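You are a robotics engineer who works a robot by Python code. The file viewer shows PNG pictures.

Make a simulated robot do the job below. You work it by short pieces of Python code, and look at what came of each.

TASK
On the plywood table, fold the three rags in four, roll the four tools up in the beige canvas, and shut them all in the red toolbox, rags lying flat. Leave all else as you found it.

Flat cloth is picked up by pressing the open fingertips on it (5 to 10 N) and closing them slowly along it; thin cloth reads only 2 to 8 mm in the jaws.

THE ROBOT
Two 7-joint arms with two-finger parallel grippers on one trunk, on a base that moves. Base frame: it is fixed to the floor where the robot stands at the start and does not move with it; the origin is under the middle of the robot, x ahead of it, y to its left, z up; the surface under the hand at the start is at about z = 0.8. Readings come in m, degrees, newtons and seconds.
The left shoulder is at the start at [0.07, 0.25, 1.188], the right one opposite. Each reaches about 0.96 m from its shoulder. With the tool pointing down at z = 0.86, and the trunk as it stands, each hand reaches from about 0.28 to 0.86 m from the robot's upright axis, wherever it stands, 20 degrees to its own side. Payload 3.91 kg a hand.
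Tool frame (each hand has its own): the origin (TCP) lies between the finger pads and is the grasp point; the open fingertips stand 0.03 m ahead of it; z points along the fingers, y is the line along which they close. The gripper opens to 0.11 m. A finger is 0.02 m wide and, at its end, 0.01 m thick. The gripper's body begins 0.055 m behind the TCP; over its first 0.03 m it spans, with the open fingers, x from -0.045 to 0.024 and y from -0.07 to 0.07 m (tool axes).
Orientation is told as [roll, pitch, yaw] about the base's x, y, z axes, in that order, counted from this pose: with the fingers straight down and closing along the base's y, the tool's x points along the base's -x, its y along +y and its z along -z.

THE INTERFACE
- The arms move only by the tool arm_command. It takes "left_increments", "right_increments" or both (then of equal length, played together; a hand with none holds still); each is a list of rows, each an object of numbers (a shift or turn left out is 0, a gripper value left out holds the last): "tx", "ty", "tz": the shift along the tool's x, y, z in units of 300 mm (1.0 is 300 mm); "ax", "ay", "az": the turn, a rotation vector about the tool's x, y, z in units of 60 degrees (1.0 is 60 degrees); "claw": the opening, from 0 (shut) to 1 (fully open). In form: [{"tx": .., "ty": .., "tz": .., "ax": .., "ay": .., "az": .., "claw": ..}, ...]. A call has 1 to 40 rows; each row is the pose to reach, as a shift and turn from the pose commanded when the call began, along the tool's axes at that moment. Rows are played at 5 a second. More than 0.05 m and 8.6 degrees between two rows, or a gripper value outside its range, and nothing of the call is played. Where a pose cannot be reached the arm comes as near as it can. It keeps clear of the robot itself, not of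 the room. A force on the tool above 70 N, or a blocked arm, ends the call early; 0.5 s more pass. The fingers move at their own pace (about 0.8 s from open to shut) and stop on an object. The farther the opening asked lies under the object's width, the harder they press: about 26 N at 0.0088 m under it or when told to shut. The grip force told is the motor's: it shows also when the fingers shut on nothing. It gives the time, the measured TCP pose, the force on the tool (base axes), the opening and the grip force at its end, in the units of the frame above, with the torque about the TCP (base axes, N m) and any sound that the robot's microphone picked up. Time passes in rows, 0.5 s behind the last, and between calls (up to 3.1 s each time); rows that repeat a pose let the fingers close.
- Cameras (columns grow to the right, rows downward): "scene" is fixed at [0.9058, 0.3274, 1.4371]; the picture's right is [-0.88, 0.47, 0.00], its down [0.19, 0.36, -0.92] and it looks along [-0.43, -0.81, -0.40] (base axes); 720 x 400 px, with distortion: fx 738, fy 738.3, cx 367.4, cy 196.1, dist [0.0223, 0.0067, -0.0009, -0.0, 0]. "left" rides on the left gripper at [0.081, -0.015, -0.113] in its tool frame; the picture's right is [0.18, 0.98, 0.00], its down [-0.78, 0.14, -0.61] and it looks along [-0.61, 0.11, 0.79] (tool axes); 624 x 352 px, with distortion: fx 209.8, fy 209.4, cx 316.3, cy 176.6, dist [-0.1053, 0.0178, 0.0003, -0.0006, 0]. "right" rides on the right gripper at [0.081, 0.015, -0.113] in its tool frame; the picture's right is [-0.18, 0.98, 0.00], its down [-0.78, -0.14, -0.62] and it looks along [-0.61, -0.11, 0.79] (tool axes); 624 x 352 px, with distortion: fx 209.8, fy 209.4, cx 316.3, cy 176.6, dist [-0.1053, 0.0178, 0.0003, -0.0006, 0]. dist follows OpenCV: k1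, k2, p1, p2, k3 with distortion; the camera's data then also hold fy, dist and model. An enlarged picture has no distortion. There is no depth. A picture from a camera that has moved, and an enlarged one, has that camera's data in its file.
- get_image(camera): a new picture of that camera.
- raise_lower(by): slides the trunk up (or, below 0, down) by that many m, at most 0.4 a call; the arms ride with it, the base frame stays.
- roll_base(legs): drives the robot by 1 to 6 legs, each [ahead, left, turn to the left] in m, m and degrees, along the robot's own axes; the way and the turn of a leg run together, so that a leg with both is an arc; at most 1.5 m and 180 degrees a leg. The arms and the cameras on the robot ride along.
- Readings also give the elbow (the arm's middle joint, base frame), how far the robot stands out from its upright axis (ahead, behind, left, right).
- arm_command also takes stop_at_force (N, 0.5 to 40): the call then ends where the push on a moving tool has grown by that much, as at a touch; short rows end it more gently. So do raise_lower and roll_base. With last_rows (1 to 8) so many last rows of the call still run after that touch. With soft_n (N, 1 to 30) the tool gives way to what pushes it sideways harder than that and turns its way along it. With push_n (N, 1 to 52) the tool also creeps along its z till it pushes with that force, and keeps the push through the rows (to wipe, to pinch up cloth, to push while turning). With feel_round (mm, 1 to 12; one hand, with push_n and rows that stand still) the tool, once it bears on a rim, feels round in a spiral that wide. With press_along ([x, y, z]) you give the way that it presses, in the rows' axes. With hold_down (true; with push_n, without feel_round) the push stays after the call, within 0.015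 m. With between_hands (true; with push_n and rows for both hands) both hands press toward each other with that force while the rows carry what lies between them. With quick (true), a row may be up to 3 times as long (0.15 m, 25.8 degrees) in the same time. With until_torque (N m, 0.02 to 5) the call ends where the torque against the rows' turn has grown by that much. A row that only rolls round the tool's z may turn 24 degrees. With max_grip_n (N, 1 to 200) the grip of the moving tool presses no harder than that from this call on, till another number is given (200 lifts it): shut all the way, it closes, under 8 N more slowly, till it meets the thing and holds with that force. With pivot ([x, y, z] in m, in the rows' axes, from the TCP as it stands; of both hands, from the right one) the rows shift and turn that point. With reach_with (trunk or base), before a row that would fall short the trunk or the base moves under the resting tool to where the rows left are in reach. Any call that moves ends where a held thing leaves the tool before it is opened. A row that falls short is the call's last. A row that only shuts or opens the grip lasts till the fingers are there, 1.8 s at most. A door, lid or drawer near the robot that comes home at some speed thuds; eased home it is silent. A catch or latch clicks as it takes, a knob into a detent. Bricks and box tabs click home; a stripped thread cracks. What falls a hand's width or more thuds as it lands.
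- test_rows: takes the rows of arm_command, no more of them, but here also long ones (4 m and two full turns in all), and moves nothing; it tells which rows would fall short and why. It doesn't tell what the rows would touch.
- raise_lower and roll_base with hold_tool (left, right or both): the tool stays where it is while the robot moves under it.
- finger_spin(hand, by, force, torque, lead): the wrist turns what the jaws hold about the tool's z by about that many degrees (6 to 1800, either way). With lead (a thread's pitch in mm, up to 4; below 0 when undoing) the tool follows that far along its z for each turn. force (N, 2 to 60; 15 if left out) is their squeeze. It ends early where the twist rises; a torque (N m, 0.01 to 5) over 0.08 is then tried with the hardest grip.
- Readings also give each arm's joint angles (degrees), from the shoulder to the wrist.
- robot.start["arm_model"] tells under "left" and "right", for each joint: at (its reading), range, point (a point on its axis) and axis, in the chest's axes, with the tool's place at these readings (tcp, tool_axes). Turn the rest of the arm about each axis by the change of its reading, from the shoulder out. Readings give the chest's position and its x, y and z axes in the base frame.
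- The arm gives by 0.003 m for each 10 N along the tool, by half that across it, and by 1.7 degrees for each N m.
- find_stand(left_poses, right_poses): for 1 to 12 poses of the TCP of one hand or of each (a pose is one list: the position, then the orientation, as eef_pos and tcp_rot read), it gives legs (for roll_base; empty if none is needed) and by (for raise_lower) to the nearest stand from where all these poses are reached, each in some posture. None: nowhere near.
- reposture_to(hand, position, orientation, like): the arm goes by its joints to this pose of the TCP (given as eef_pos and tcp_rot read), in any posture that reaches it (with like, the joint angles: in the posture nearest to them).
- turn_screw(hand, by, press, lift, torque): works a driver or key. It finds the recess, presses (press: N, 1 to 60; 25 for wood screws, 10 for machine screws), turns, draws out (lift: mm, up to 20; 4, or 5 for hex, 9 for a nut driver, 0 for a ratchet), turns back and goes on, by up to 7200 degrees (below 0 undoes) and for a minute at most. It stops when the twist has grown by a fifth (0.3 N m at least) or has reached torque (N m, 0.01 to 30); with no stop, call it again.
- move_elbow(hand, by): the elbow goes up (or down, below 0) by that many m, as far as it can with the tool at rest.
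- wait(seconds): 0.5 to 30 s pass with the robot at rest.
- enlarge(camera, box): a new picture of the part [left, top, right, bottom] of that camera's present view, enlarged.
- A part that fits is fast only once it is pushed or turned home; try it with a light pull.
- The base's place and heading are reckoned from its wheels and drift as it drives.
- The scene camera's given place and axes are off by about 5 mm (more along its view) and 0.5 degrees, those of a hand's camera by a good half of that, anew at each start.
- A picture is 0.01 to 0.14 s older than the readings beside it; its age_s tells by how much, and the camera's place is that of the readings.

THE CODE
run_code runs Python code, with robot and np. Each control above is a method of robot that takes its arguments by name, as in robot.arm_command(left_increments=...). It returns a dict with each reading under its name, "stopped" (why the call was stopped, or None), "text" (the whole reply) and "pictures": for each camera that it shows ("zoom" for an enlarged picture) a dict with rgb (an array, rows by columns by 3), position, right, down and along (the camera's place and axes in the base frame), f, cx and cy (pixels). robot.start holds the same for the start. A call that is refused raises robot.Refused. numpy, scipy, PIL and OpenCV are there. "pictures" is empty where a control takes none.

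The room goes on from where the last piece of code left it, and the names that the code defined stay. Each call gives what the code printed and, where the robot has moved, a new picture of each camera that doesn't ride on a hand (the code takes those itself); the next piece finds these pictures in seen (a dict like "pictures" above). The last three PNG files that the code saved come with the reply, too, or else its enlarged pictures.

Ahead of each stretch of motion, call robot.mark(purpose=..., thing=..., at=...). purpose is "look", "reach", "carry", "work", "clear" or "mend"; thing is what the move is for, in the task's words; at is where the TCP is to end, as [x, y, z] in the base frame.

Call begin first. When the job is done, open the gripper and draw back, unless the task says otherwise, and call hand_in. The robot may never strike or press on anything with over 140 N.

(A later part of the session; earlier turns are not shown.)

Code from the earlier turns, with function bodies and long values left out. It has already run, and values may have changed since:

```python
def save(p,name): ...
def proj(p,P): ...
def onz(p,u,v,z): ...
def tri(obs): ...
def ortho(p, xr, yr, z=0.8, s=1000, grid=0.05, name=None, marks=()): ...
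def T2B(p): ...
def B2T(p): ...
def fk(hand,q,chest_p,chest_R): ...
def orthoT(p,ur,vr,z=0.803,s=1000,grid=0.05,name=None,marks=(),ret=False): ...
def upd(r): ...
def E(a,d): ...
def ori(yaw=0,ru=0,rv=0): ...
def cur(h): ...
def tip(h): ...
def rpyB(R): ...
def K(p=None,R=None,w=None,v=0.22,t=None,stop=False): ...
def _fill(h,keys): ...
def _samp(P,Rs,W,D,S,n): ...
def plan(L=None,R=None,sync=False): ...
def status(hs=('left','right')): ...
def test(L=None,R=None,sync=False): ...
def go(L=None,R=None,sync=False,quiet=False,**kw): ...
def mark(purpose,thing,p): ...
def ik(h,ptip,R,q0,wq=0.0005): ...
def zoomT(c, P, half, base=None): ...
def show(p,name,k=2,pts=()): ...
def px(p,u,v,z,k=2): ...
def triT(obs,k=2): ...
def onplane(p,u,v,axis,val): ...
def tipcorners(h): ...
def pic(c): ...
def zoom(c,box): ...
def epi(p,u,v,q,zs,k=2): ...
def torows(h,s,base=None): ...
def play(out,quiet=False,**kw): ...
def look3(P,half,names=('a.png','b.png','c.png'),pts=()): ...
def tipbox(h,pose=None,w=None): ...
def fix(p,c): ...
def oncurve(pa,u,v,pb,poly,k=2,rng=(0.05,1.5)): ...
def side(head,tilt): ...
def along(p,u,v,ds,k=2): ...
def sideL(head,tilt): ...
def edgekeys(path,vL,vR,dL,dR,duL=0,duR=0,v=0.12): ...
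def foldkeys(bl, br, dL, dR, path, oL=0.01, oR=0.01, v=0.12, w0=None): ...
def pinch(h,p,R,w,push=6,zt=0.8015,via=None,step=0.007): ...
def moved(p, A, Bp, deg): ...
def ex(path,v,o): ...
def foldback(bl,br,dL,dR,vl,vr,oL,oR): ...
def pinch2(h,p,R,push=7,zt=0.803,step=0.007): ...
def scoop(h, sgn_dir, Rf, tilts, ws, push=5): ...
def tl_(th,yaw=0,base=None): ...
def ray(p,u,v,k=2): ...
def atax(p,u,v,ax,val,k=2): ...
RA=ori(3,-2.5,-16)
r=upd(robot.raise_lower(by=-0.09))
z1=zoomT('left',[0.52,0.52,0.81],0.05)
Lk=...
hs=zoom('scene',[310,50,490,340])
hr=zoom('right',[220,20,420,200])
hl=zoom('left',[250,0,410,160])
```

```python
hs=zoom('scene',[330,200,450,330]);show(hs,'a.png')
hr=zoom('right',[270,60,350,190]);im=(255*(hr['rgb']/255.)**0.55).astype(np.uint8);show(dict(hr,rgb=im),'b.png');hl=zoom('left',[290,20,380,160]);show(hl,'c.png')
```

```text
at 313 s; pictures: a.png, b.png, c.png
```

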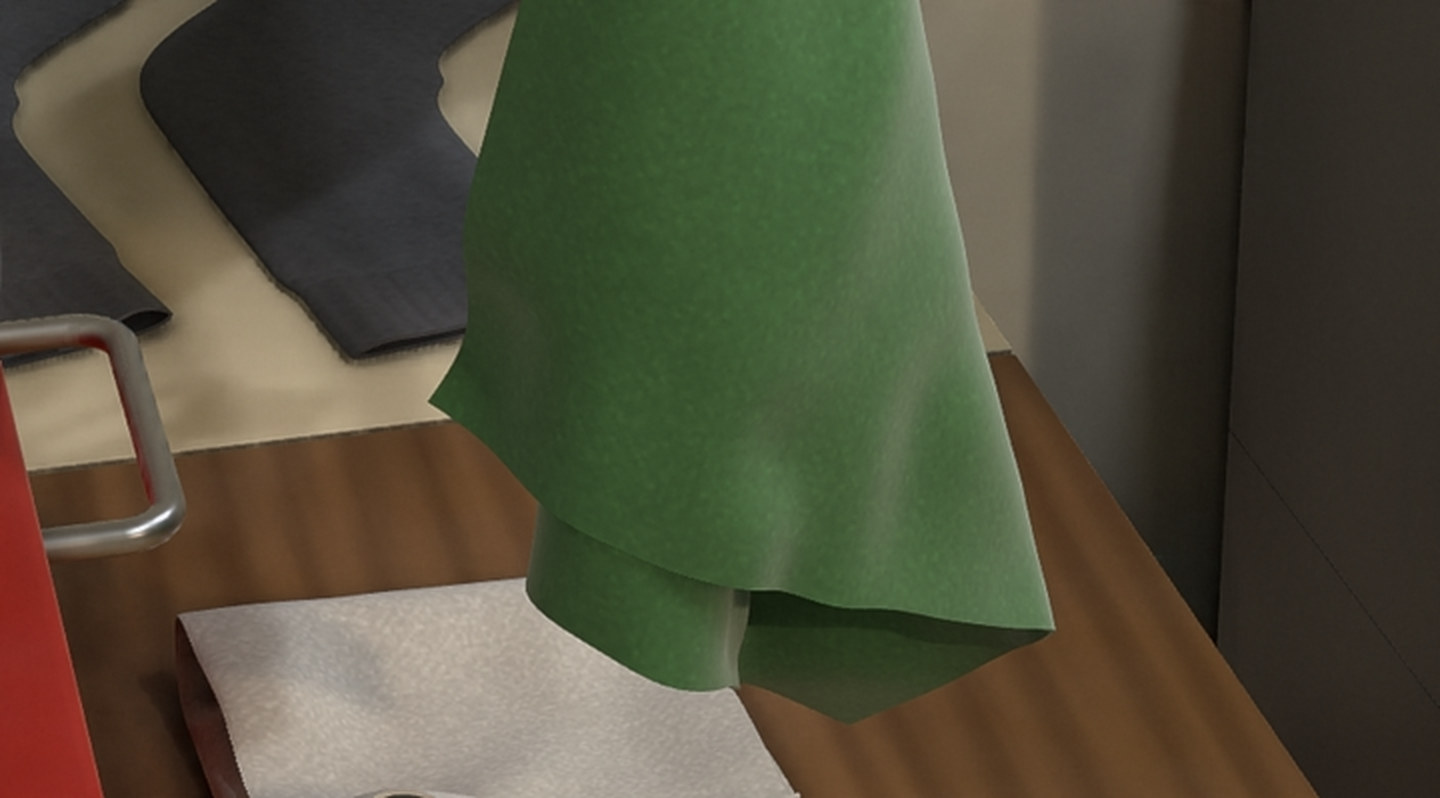

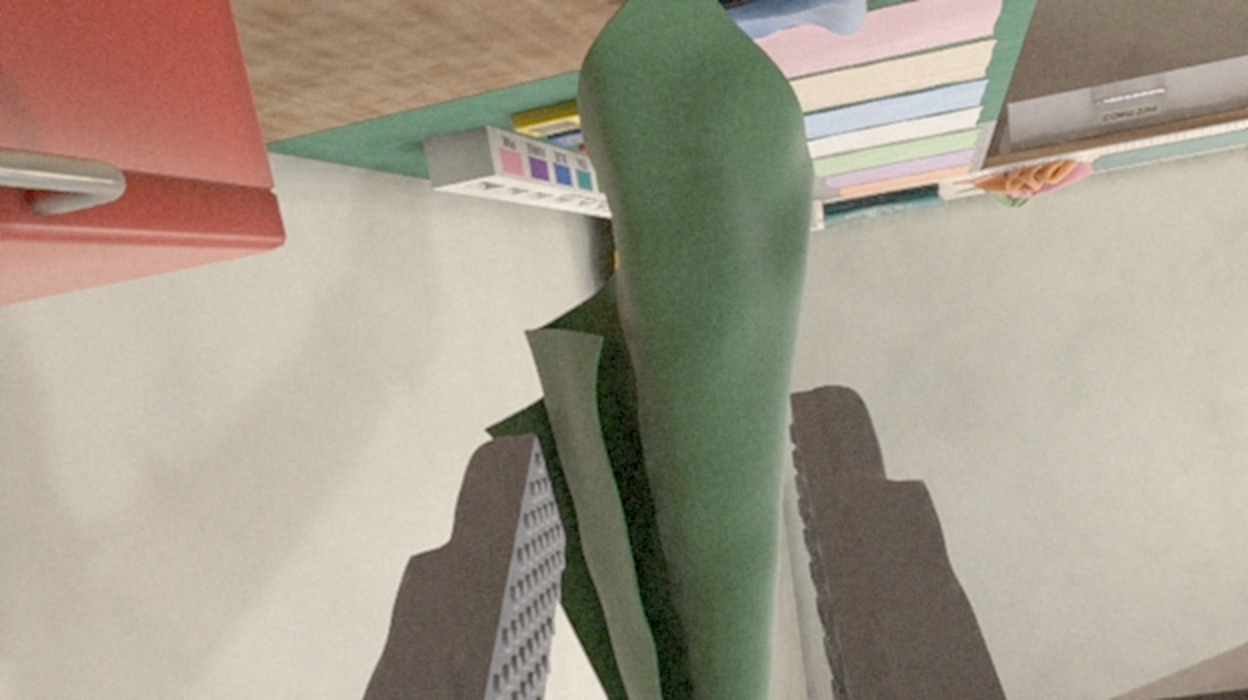

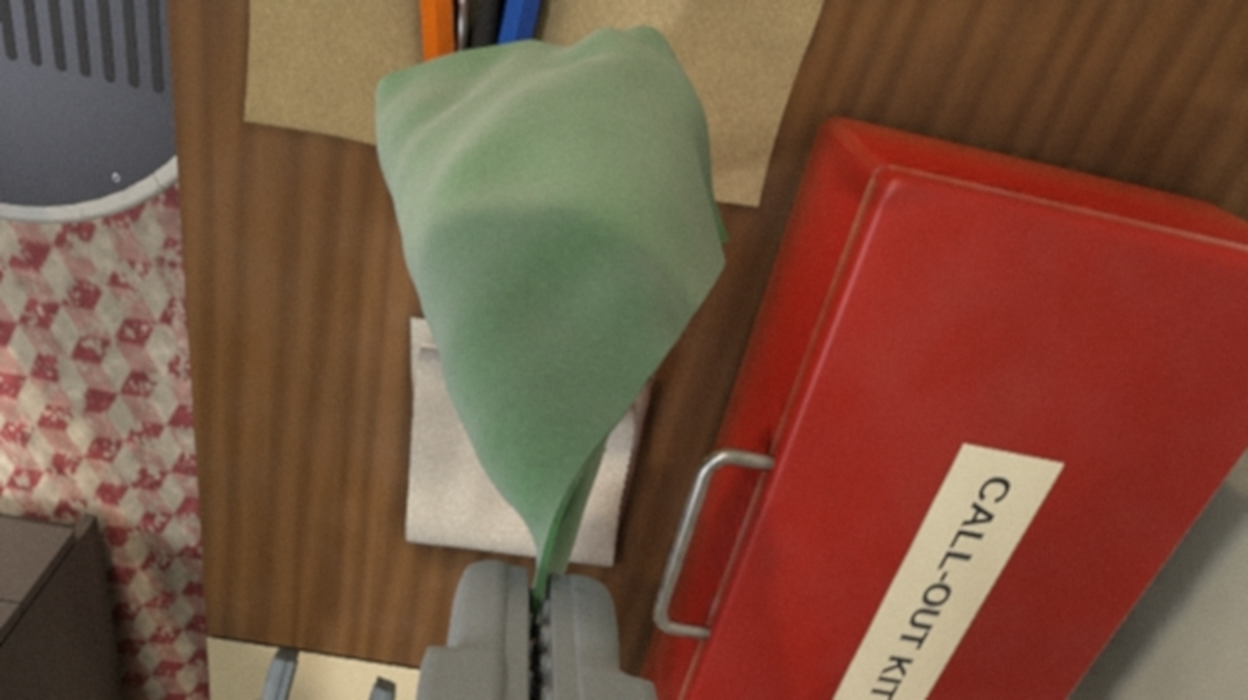

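```python
A0=tip('left').copy()
Q1,e=triT([(hs,429,401),(hr,486,430),(hl,730,240)]);print('Q1',Q1,e,np.linalg.norm(Q1-A0))
c=along(hr,525,331,np.arange(0.26,0.42,0.02));print(np.array(c),[np.linalg.norm(x-A0).round(3) for x in c])
c2=along(hr,602,337,np.arange(0.26,0.42,0.02));print(np.array(c2))
show(hs,'a.png',pts=list(c)+list(c2));show(hl,'c.png',pts=list(c)+list(c2))
hrF=zoom('right',[280,40,370,200]);im=(255*(hrF['rgb']/255.)**0.5).astype(np.uint8);show(dict(hrF,rgb=im),'b.png')
print('bottom',triT([(hs,850,724),(hrF,597,60)]))
```

```text
Q1 [0.2417 0.3422 1.0037] [[-2.8, -0.2], [1.1, -0.3], [-0.4, 0.1]] 0.2323378430325822
[[0.1732 0.2159 0.974 ]
 [0.1802 0.2346 0.9737]
 [0.1873 0.2533 0.9735]
 [0.1943 0.272  0.9732]
 [0.2014 0.2907 0.973 ]
 [0.2084 0.3094 0.9728]
 [0.2155 0.3282 0.9725]
 [0.2225 0.3469 0.9723]] [np.float64(0.278), np.float64(0.271), np.float64(0.265), np.float64(0.261), np.float64(0.258), np.float64(0.257), np.float64(0.257), np.float64(0.259)]
[[0.157  0.2214 0.9781]
 [0.1628 0.2405 0.9782]
 [0.1686 0.2597 0.9783]
 [0.1744 0.2788 0.9784]
 [0.1802 0.2979 0.9784]
 [0.186  0.3171 0.9785]
 [0.1918 0.3362 0.9786]
 [0.1976 0.3554 0.9787]]
bottom (array([0.1407, 0.2962, 0.8848]), [[-3.6, 0.4], [2.3, -0.1]])
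at 313 s; pictures: a.png, c.png, b.png
```

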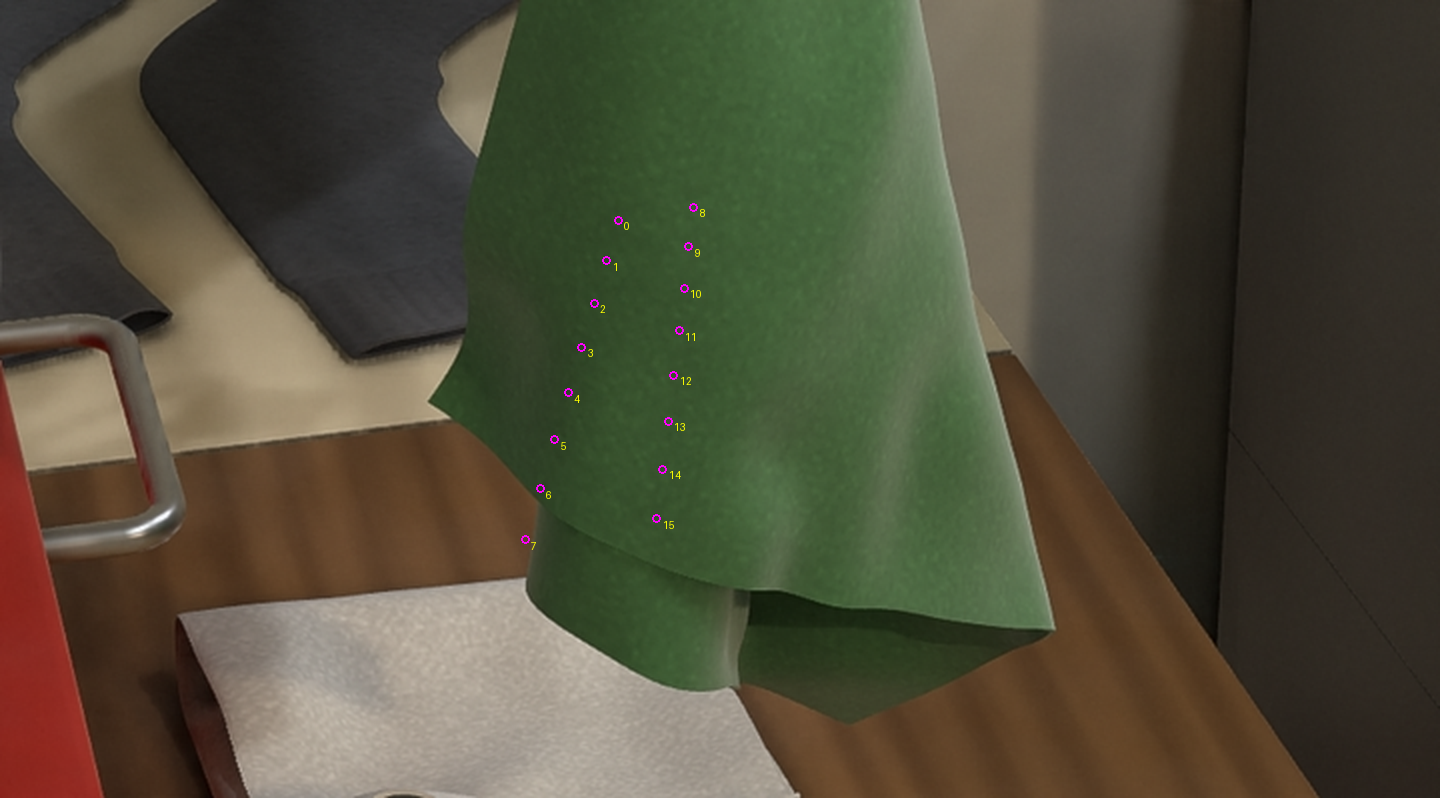

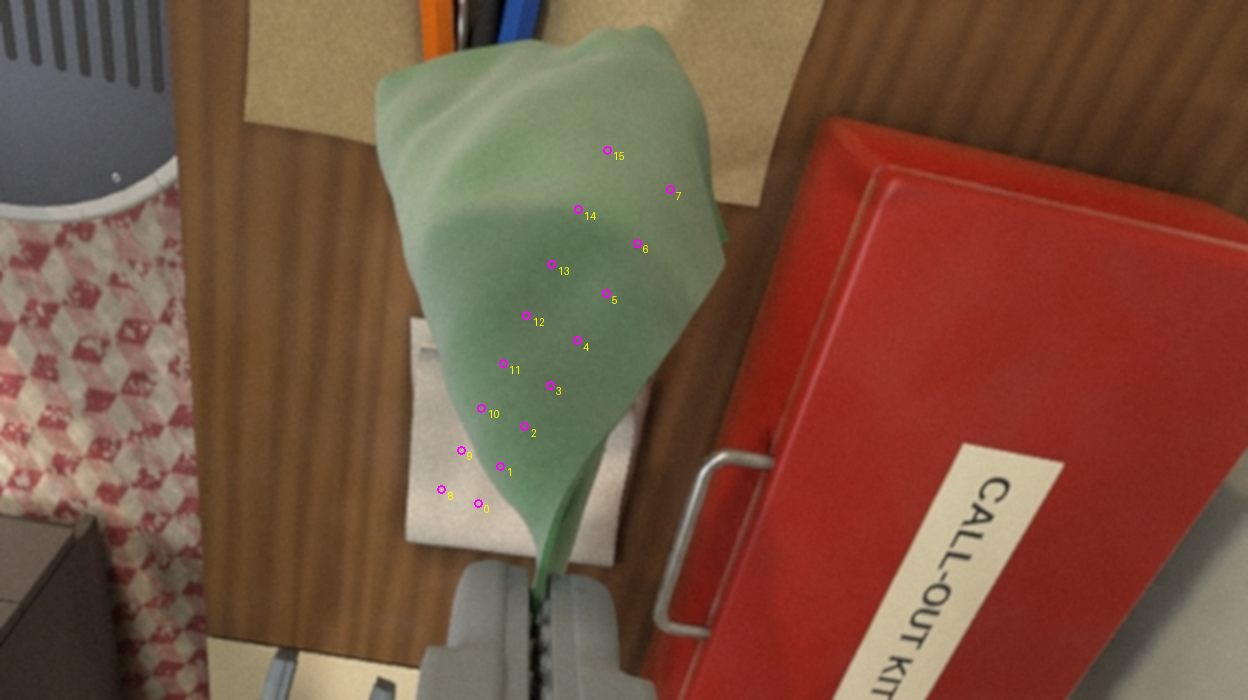

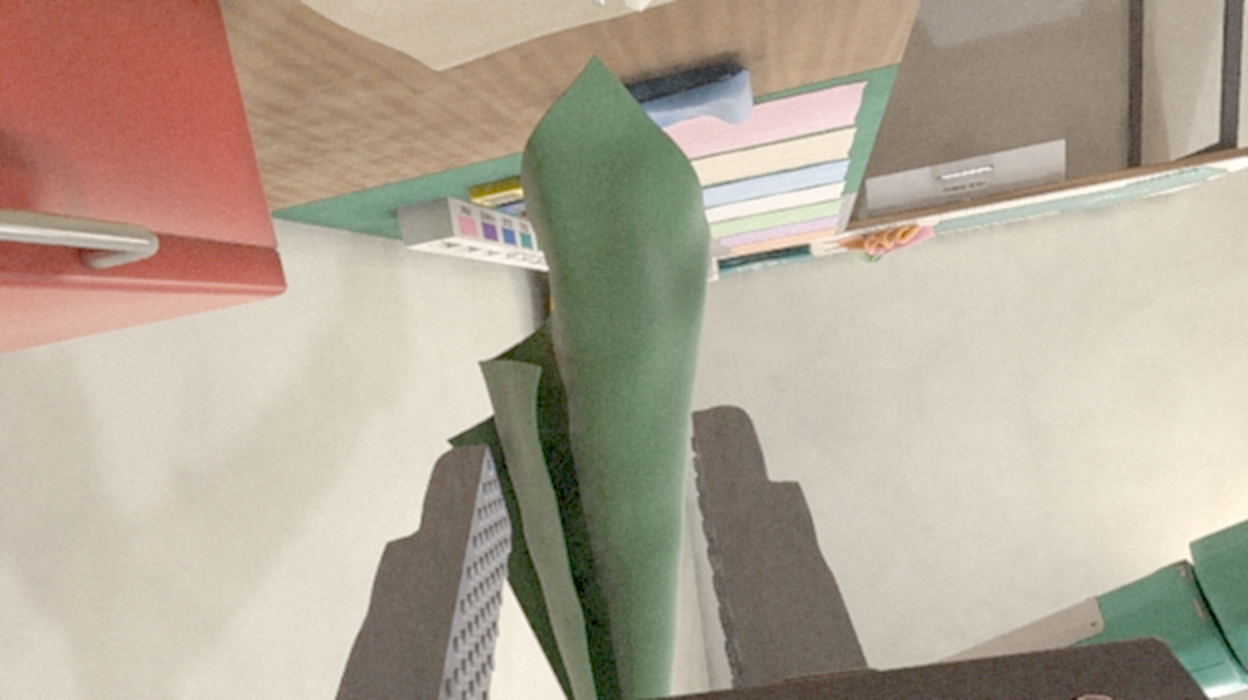

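```python
low=[(429,401),(480,440),(540,500),(580,530),(640,560),(700,580),(750,590),(850,607),(1053,630)]
for q in [(486,430),(515,414),(545,398)]: print(oncurve(hr,*q,hs,low,rng=(0.3,0.5)))
for q in [(718,215),(708,160),(690,95),(655,32),(600,32),(530,42),(380,82)]: print(q,oncurve(hl,*q,hs,low,rng=(0.3,0.5)))
up=[(429,401),(455,365),(467,325),(464,240),(478,160),(520,0)]
for q in [(530,520),(560,600),(590,660),(610,695)]: print('up',q,oncurve(hr,*q,hs,up,rng=(0.3,0.5)))
for q in [(724,262),(690,320),(640,395),(600,447)]: print('upL',q,oncurve(hl,*q,hs,up,rng=(0.15,0.5)))
```

```text
(array([0.242 , 0.3407, 1.0037]), np.float64(9.1))
(array([0.2341, 0.3513, 1.0003]), np.float64(0.5))
(array([0.2271, 0.3666, 0.9971]), np.float64(0.2))
(718, 215) (array([0.2362, 0.3482, 1.0011]), np.float64(0.9))
(708, 160) (array([0.2288, 0.362 , 0.9977]), np.float64(0.3))
(690, 95) (array([0.2189, 0.3769, 0.9919]), np.float64(0.5))
(655, 32) (array([0.2041, 0.3899, 0.9883]), np.float64(0.2))
(600, 32) (array([0.188 , 0.386 , 0.9793]), np.float64(0.5))
(530, 42) (array([0.1668, 0.3783, 0.9684]), np.float64(0.8))
(380, 82) (array([0.116 , 0.3542, 0.9414]), np.float64(1.2))
up (530, 520) (array([0.2336, 0.3445, 1.0386]), np.float64(0.2))
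up (560, 600) (array([0.2252, 0.3374, 1.0682]), np.float64(0.0))
up (590, 660) (array([0.2282, 0.3646, 1.1008]), np.float64(16.3))
up (610, 695) (array([0.2419, 0.4184, 1.1353]), np.float64(72.0))
upL (724, 262) (array([0.2323, 0.3468, 1.0502]), np.float64(0.0))
upL (690, 320) (array([0.227 , 0.3295, 1.0512]), np.float64(0.1))
upL (640, 395) (array([0.2217, 0.2957, 1.0285]), np.float64(0.0))
upL (600, 447) (array([0.2173, 0.2595, 0.9936]), np.float64(0.4))
at 313 s; pictures: none, as the robot has not moved
```

```python
Hp=np.array([0.135,0.33,1.23]);Qp=Hp+E('z',-24)@(Q1-A0);print(Qp)
RR=side(98,80)
Lk=[K(Hp,ori(-114,-4),t=1.2),K(t=0.8)];Rk=[K(Qp+[0,0,0.012]-0.05*RR[:,2],RR,w=0.028,t=1.6),K(t=0.4)]
test(L=Lk,R=Rk)
# dry run of the later swing
oL=ori(-180);oR=ori(180)
mark('reach','green rag, second corner',Qp)
go(L=Lk,R=Rk)
hs,hr,hl=look3(Qp+[0,0,0.01],0.06,pts=[Qp])
```

```text
[0.1956 0.3174 1.006 ]
10 rows: every row is in reach
t 315.0 rows 10
left tip [0.1347 0.33   1.2297] z [-0.01 -0.07 -1.  ] x [ 0.4   0.91 -0.07] w 0.002 g 17.8 F [ 0.   0.  -0.4] q [116.2, 17.3, -80.1, 94.2, 117.7, -100.5, -30.6]
right tip [0.2029 0.269  1.0268] z [-0.14  0.97 -0.18] x [ 0.03 -0.18 -0.98] w 0.0285 g 0.0 F [-0.1 -0.1  0.2] q [58.5, 49.1, -62.9, 100.4, 143.9, -55.2, -75.8]
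at 317 s; pictures: scene, a.png, b.png, c.png
```

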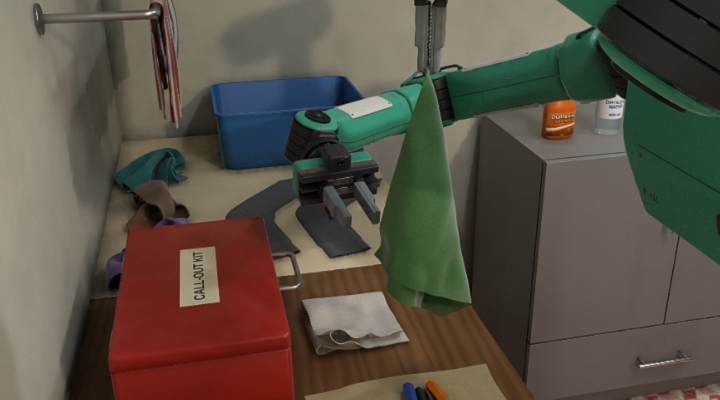

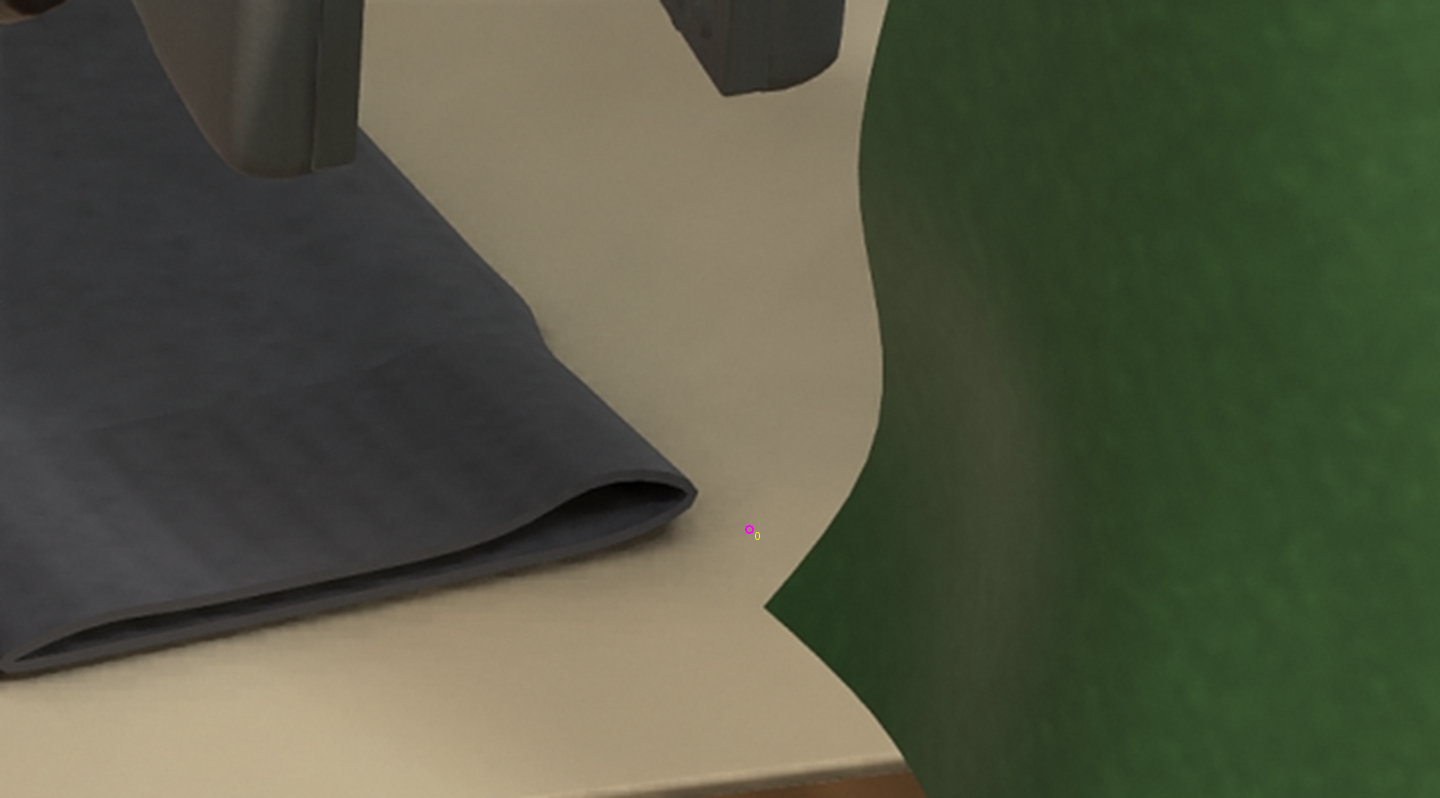

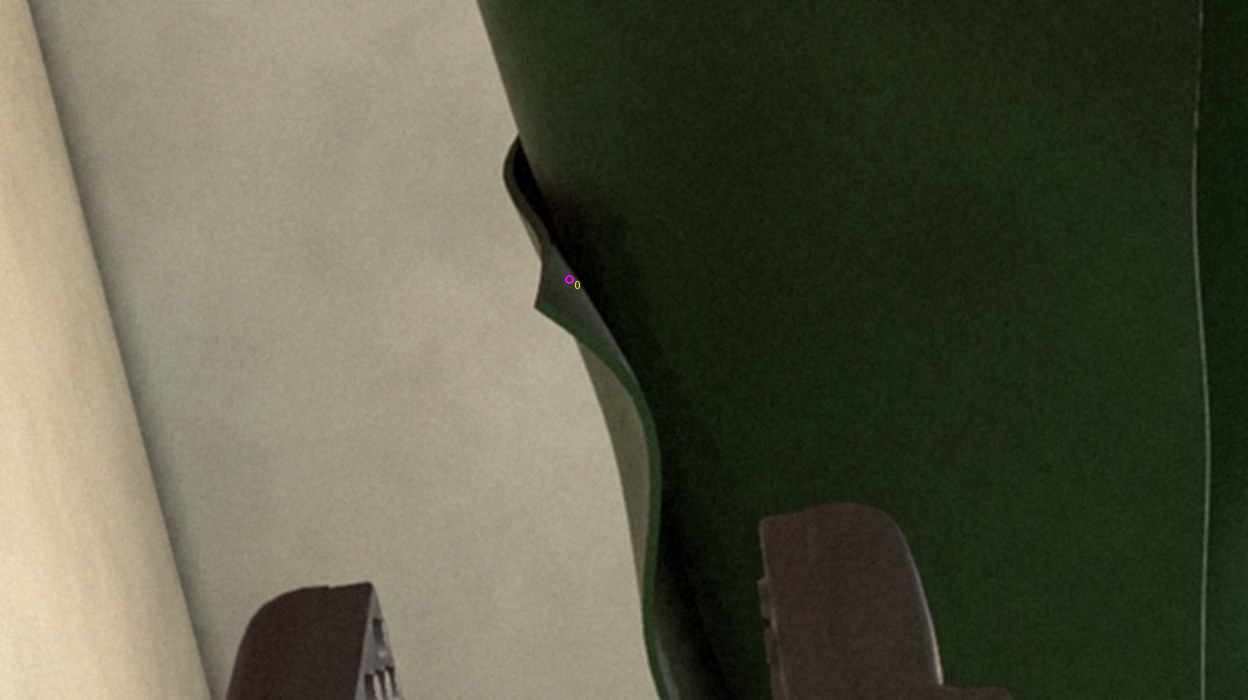

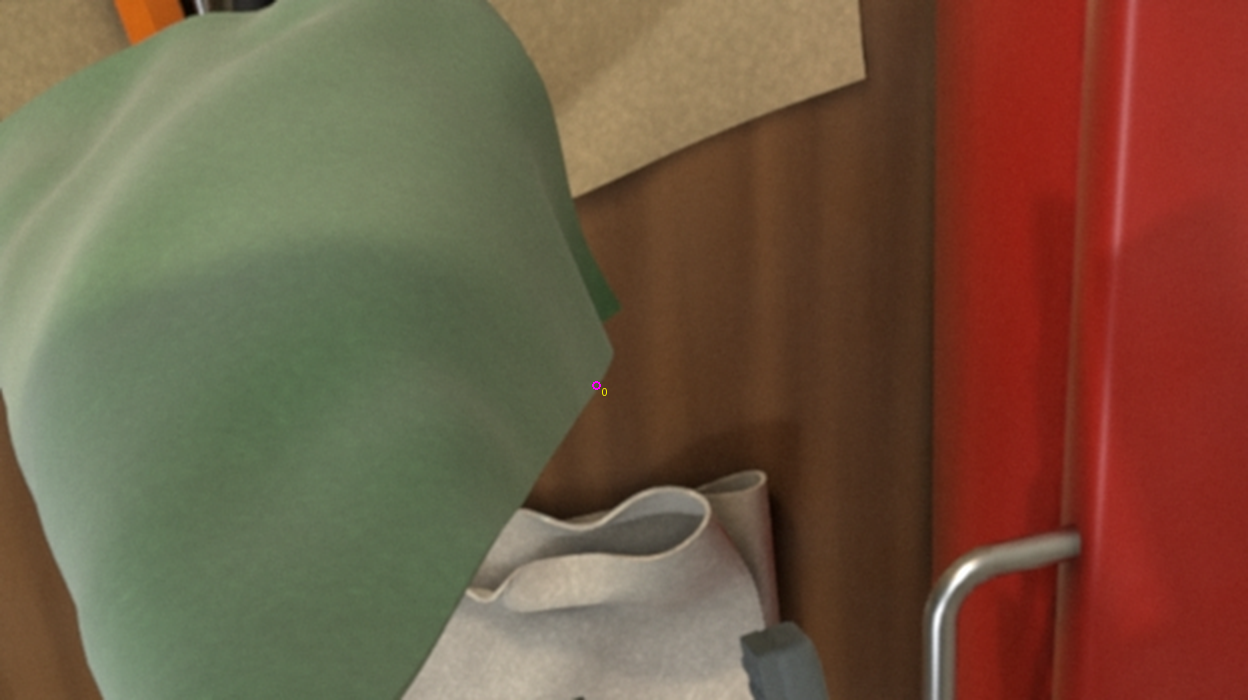

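```python
hs=zoomT('scene',Qp+[0,0,0.0],0.08);show(hs,'a.png',pts=[Qp])
hr=zoomT('right',Qp+[-0.01,0,-0.01],0.12);im=(255*(hr['rgb']/255.)**0.5).astype(np.uint8);show(dict(hr,rgb=im),'b.png',pts=[Qp])
hl=zoomT('left',Qp+[0,0,0.0],0.09);show(hl,'c.png',pts=[Qp])
```

```text
at 317 s; pictures: a.png, b.png, c.png
```

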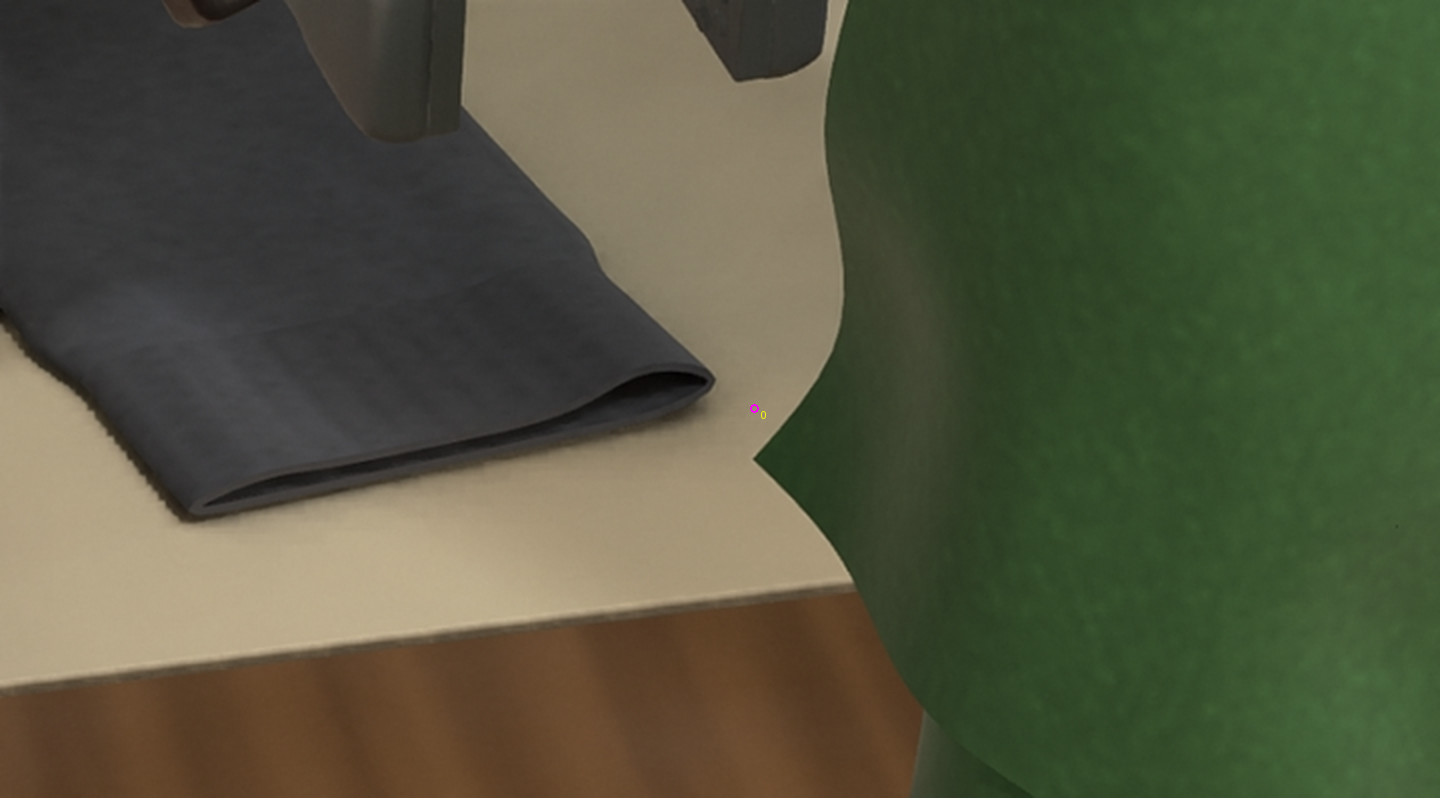

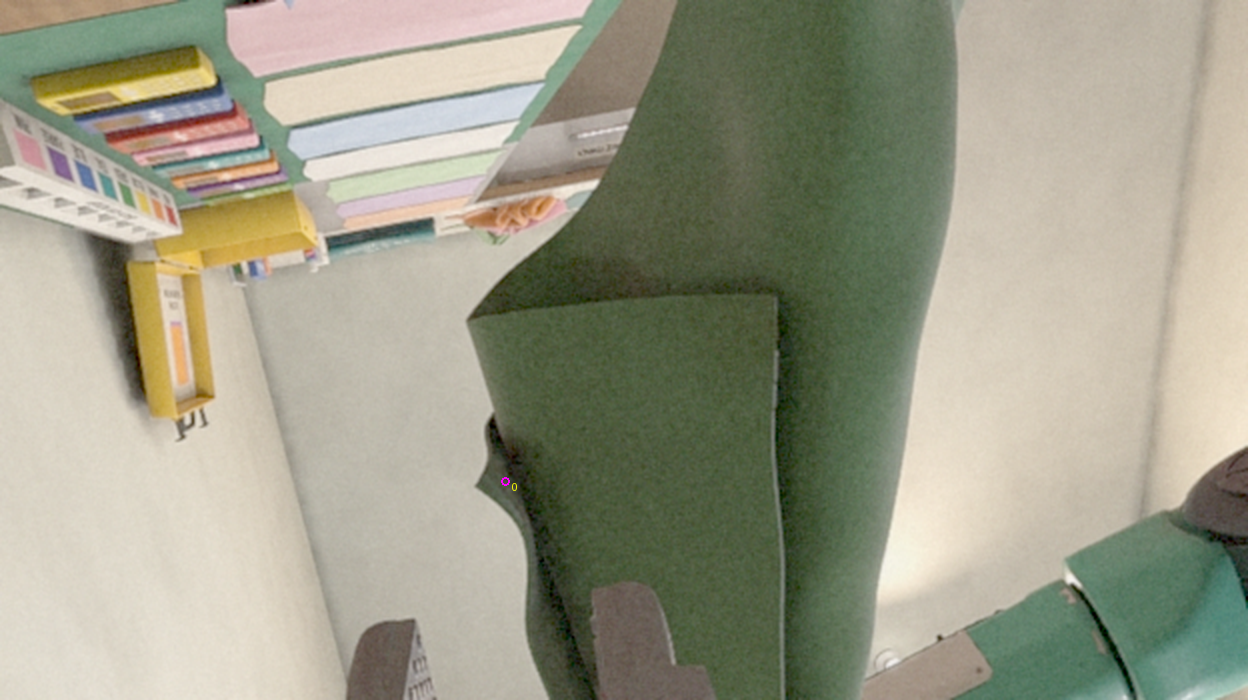

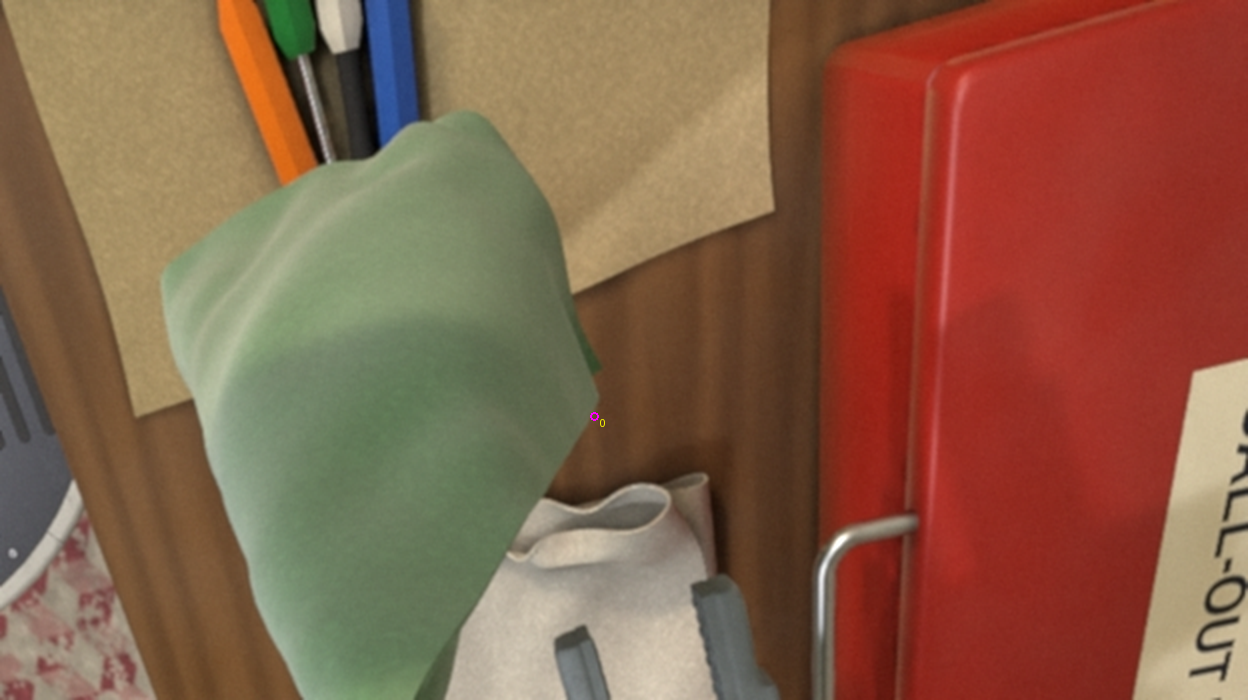

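```python
m=moved(hrF,A0,tip('left'),-24)
Q1n,e=triT([(hs,754,459),(hr,476,486),(hl,602,368)]);print('Q1',Q1n,e)
Q2n,e=triT([(m,541,366),(hr,777,295)]);print('Q2',Q2n,e,np.linalg.norm(Q2n-tip('left')))
Fn,e=triT([(m,480,362),(hr,468,320)]);print('fold',Fn,e)
edge2=[(541,366),(538,420),(548,480),(565,545),(578,600),(584,690)]
for q in [(774,400),(779,500),(783,600),(785,690)]: print(oncurve(hr,*q,m,edge2,rng=(0.1,0.4)))
tube=[(549,320),(556,380),(570,470),(580,560),(600,690)]
for q in [(953,200),(935,290),(915,380),(895,500),(875,620)]: print('tubeR',q,np.array(along(hr,*q,[0.18,0.2,0.22])).round(3).tolist())
print('tubeL old',[np.array(along(m,*q,[0.3,0.33])).round(3).tolist() for q in tube])
print('tubeR old',[np.array(along(m,*q,[0.3,0.33])).round(3).tolist() for q in [(700,320),(692,400),(680,500)]])
print(B2T(hr['position']),B2T(m['position']))
```

```text
Q1 [0.1994 0.3291 1.0074] [[-5.4, -2.1], [3.5, -1.6], [1.3, -1.3]]
Q2 [0.1362 0.3199 0.9813] [[0.1, 1.2], [-0.1, -2.5]] 0.24855012849896538
fold [0.1952 0.346  0.9752] [[0.1, 1.0], [-0.3, -2.2]]
(array([0.1392, 0.3159, 1.0009]), np.float64(0.1))
(array([0.1392, 0.3155, 1.0208]), np.float64(0.5))
(array([0.1387, 0.317 , 1.0432]), np.float64(0.5))
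(array([0.1384, 0.3191, 1.0659]), np.float64(0.3))
tubeR (953, 200) [[0.127, 0.273, 0.972], [0.117, 0.29, 0.972], [0.107, 0.308, 0.972]]
tubeR (935, 290) [[0.129, 0.274, 0.984], [0.119, 0.291, 0.985], [0.11, 0.309, 0.986]]
tubeR (915, 380) [[0.132, 0.274, 0.996], [0.122, 0.291, 0.999], [0.113, 0.309, 1.002]]
tubeR (895, 500) [[0.135, 0.272, 1.014], [0.127, 0.289, 1.019], [0.118, 0.307, 1.024]]
tubeR (875, 620) [[0.141, 0.268, 1.033], [0.133, 0.285, 1.04], [0.124, 0.302, 1.047]]
tubeL old [[[0.091, 0.275, 0.966], [0.11, 0.298, 0.965]], [[0.092, 0.275, 0.985], [0.111, 0.297, 0.986]], [[0.09, 0.273, 1.015], [0.11, 0.295, 1.019]], [[0.088, 0.267, 1.046], [0.107, 0.29, 1.052]], [[0.08, 0.257, 1.089], [0.098, 0.278, 1.1]]]
tubeR old [[[0.051, 0.303, 0.974], [0.066, 0.329, 0.974]], [[0.056, 0.3, 0.999], [0.071, 0.325, 1.001]], [[0.061, 0.292, 1.031], [0.077, 0.317, 1.036]]]
[0.2132 0.1149 0.973 ] [-0.1014  0.0449  0.9791]
at 317 s; pictures: none, as the robot has not moved
```

```python
fo=[(480,362),(495,420),(508,480),(528,560),(550,650),(560,695)]
for q in [(495,415),(520,480),(545,545),(580,630)]: print('fold',oncurve(hr,*q,m,fo,rng=(0.1,0.4)))
e1=[(448,441),(490,470),(510,520),(510,580),(540,640),(567,695)]
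for q in [(476,486),(505,512),(522,545),(527,600),(535,660)]: print('Q1 edge',oncurve(hr,*q,m,e1,rng=(0.1,0.4)))
lo=[(597,57),(560,100),(530,135),(521,170),(530,230),(549,320)]
hrW=zoom('right',[230,0,430,200]);im=(255*(hrW['rgb']/255.)**0.5).astype(np.uint8);show(dict(hrW,rgb=im),'b.png')
hsW=zoom('scene',[350,190,500,330]);im=(255*(hsW['rgb']/255.)**0.7).astype(np.uint8);show(dict(hsW,rgb=im),'a.png',pts=[Q1n,Q2n,Fn])
```

```text
fold (array([0.1929, 0.3459, 0.9961]), np.float64(0.2))
fold (array([0.1899, 0.3437, 1.0108]), np.float64(0.2))
fold (array([0.1868, 0.3413, 1.0262]), np.float64(0.2))
fold (array([0.1819, 0.3378, 1.0474]), np.float64(0.2))
Q1 edge (array([0.2014, 0.3229, 1.0068]), np.float64(0.2))
Q1 edge (array([0.1959, 0.3278, 1.0142]), np.float64(0.2))
Q1 edge (array([0.1926, 0.3367, 1.024 ]), np.float64(0.3))
Q1 edge (array([0.1932, 0.3413, 1.0384]), np.float64(0.2))
Q1 edge (array([0.1936, 0.343 , 1.0544]), np.float64(0.1))
at 317 s; pictures: b.png, a.png
```

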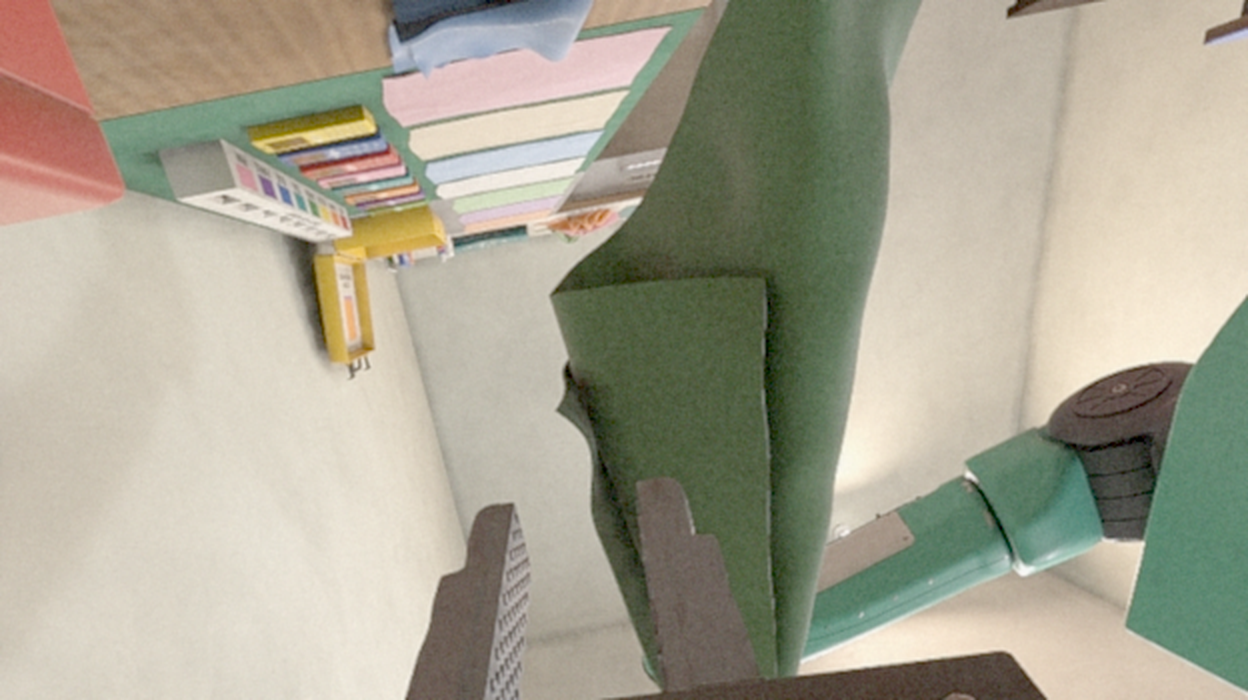

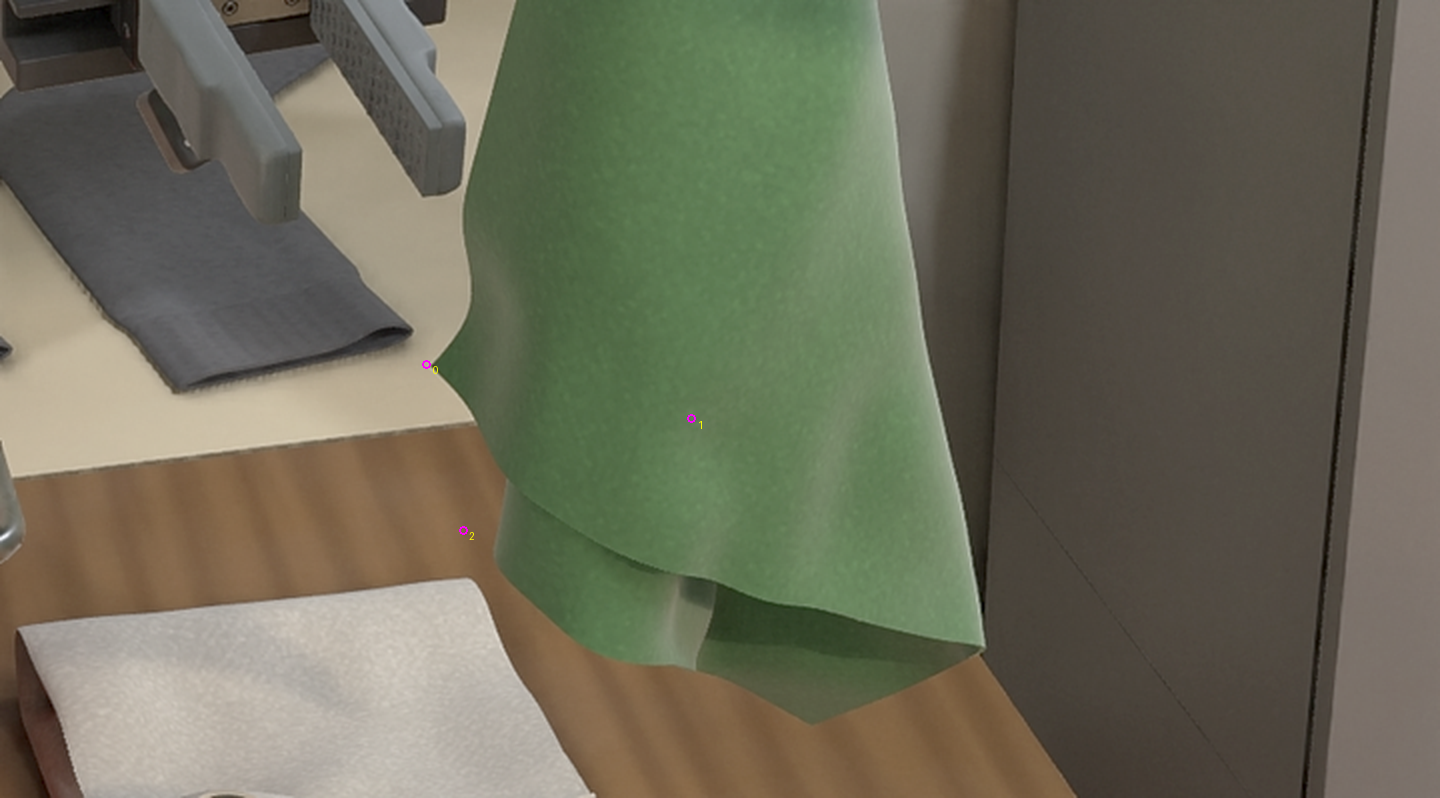

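```python
tg=np.array([0.1975,0.348,1.010])
go(R=[K(tg-0.035*RR[:,2],RR,w=0.024,v=0.1),K(tg,RR,v=0.07)])
hs,hr,hl=look3(Q1n+[0,0.005,0.005],0.045)
im=(255*(hr['rgb']/255.)**0.5).astype(np.uint8);show(dict(hr,rgb=im),'b.png')
```

```text
t 319.3 rows 7
right tip [0.1977 0.3482 1.0101] z [-0.14  0.98 -0.17] x [ 0.02 -0.17 -0.99] w 0.0245 g 0.1 F [-0.4 -0.   0.1] q [59.0, 41.2, -66.6, 101.1, 138.6, -46.8, -72.6]
at 321 s; pictures: scene, a.png, c.png, b.png
```

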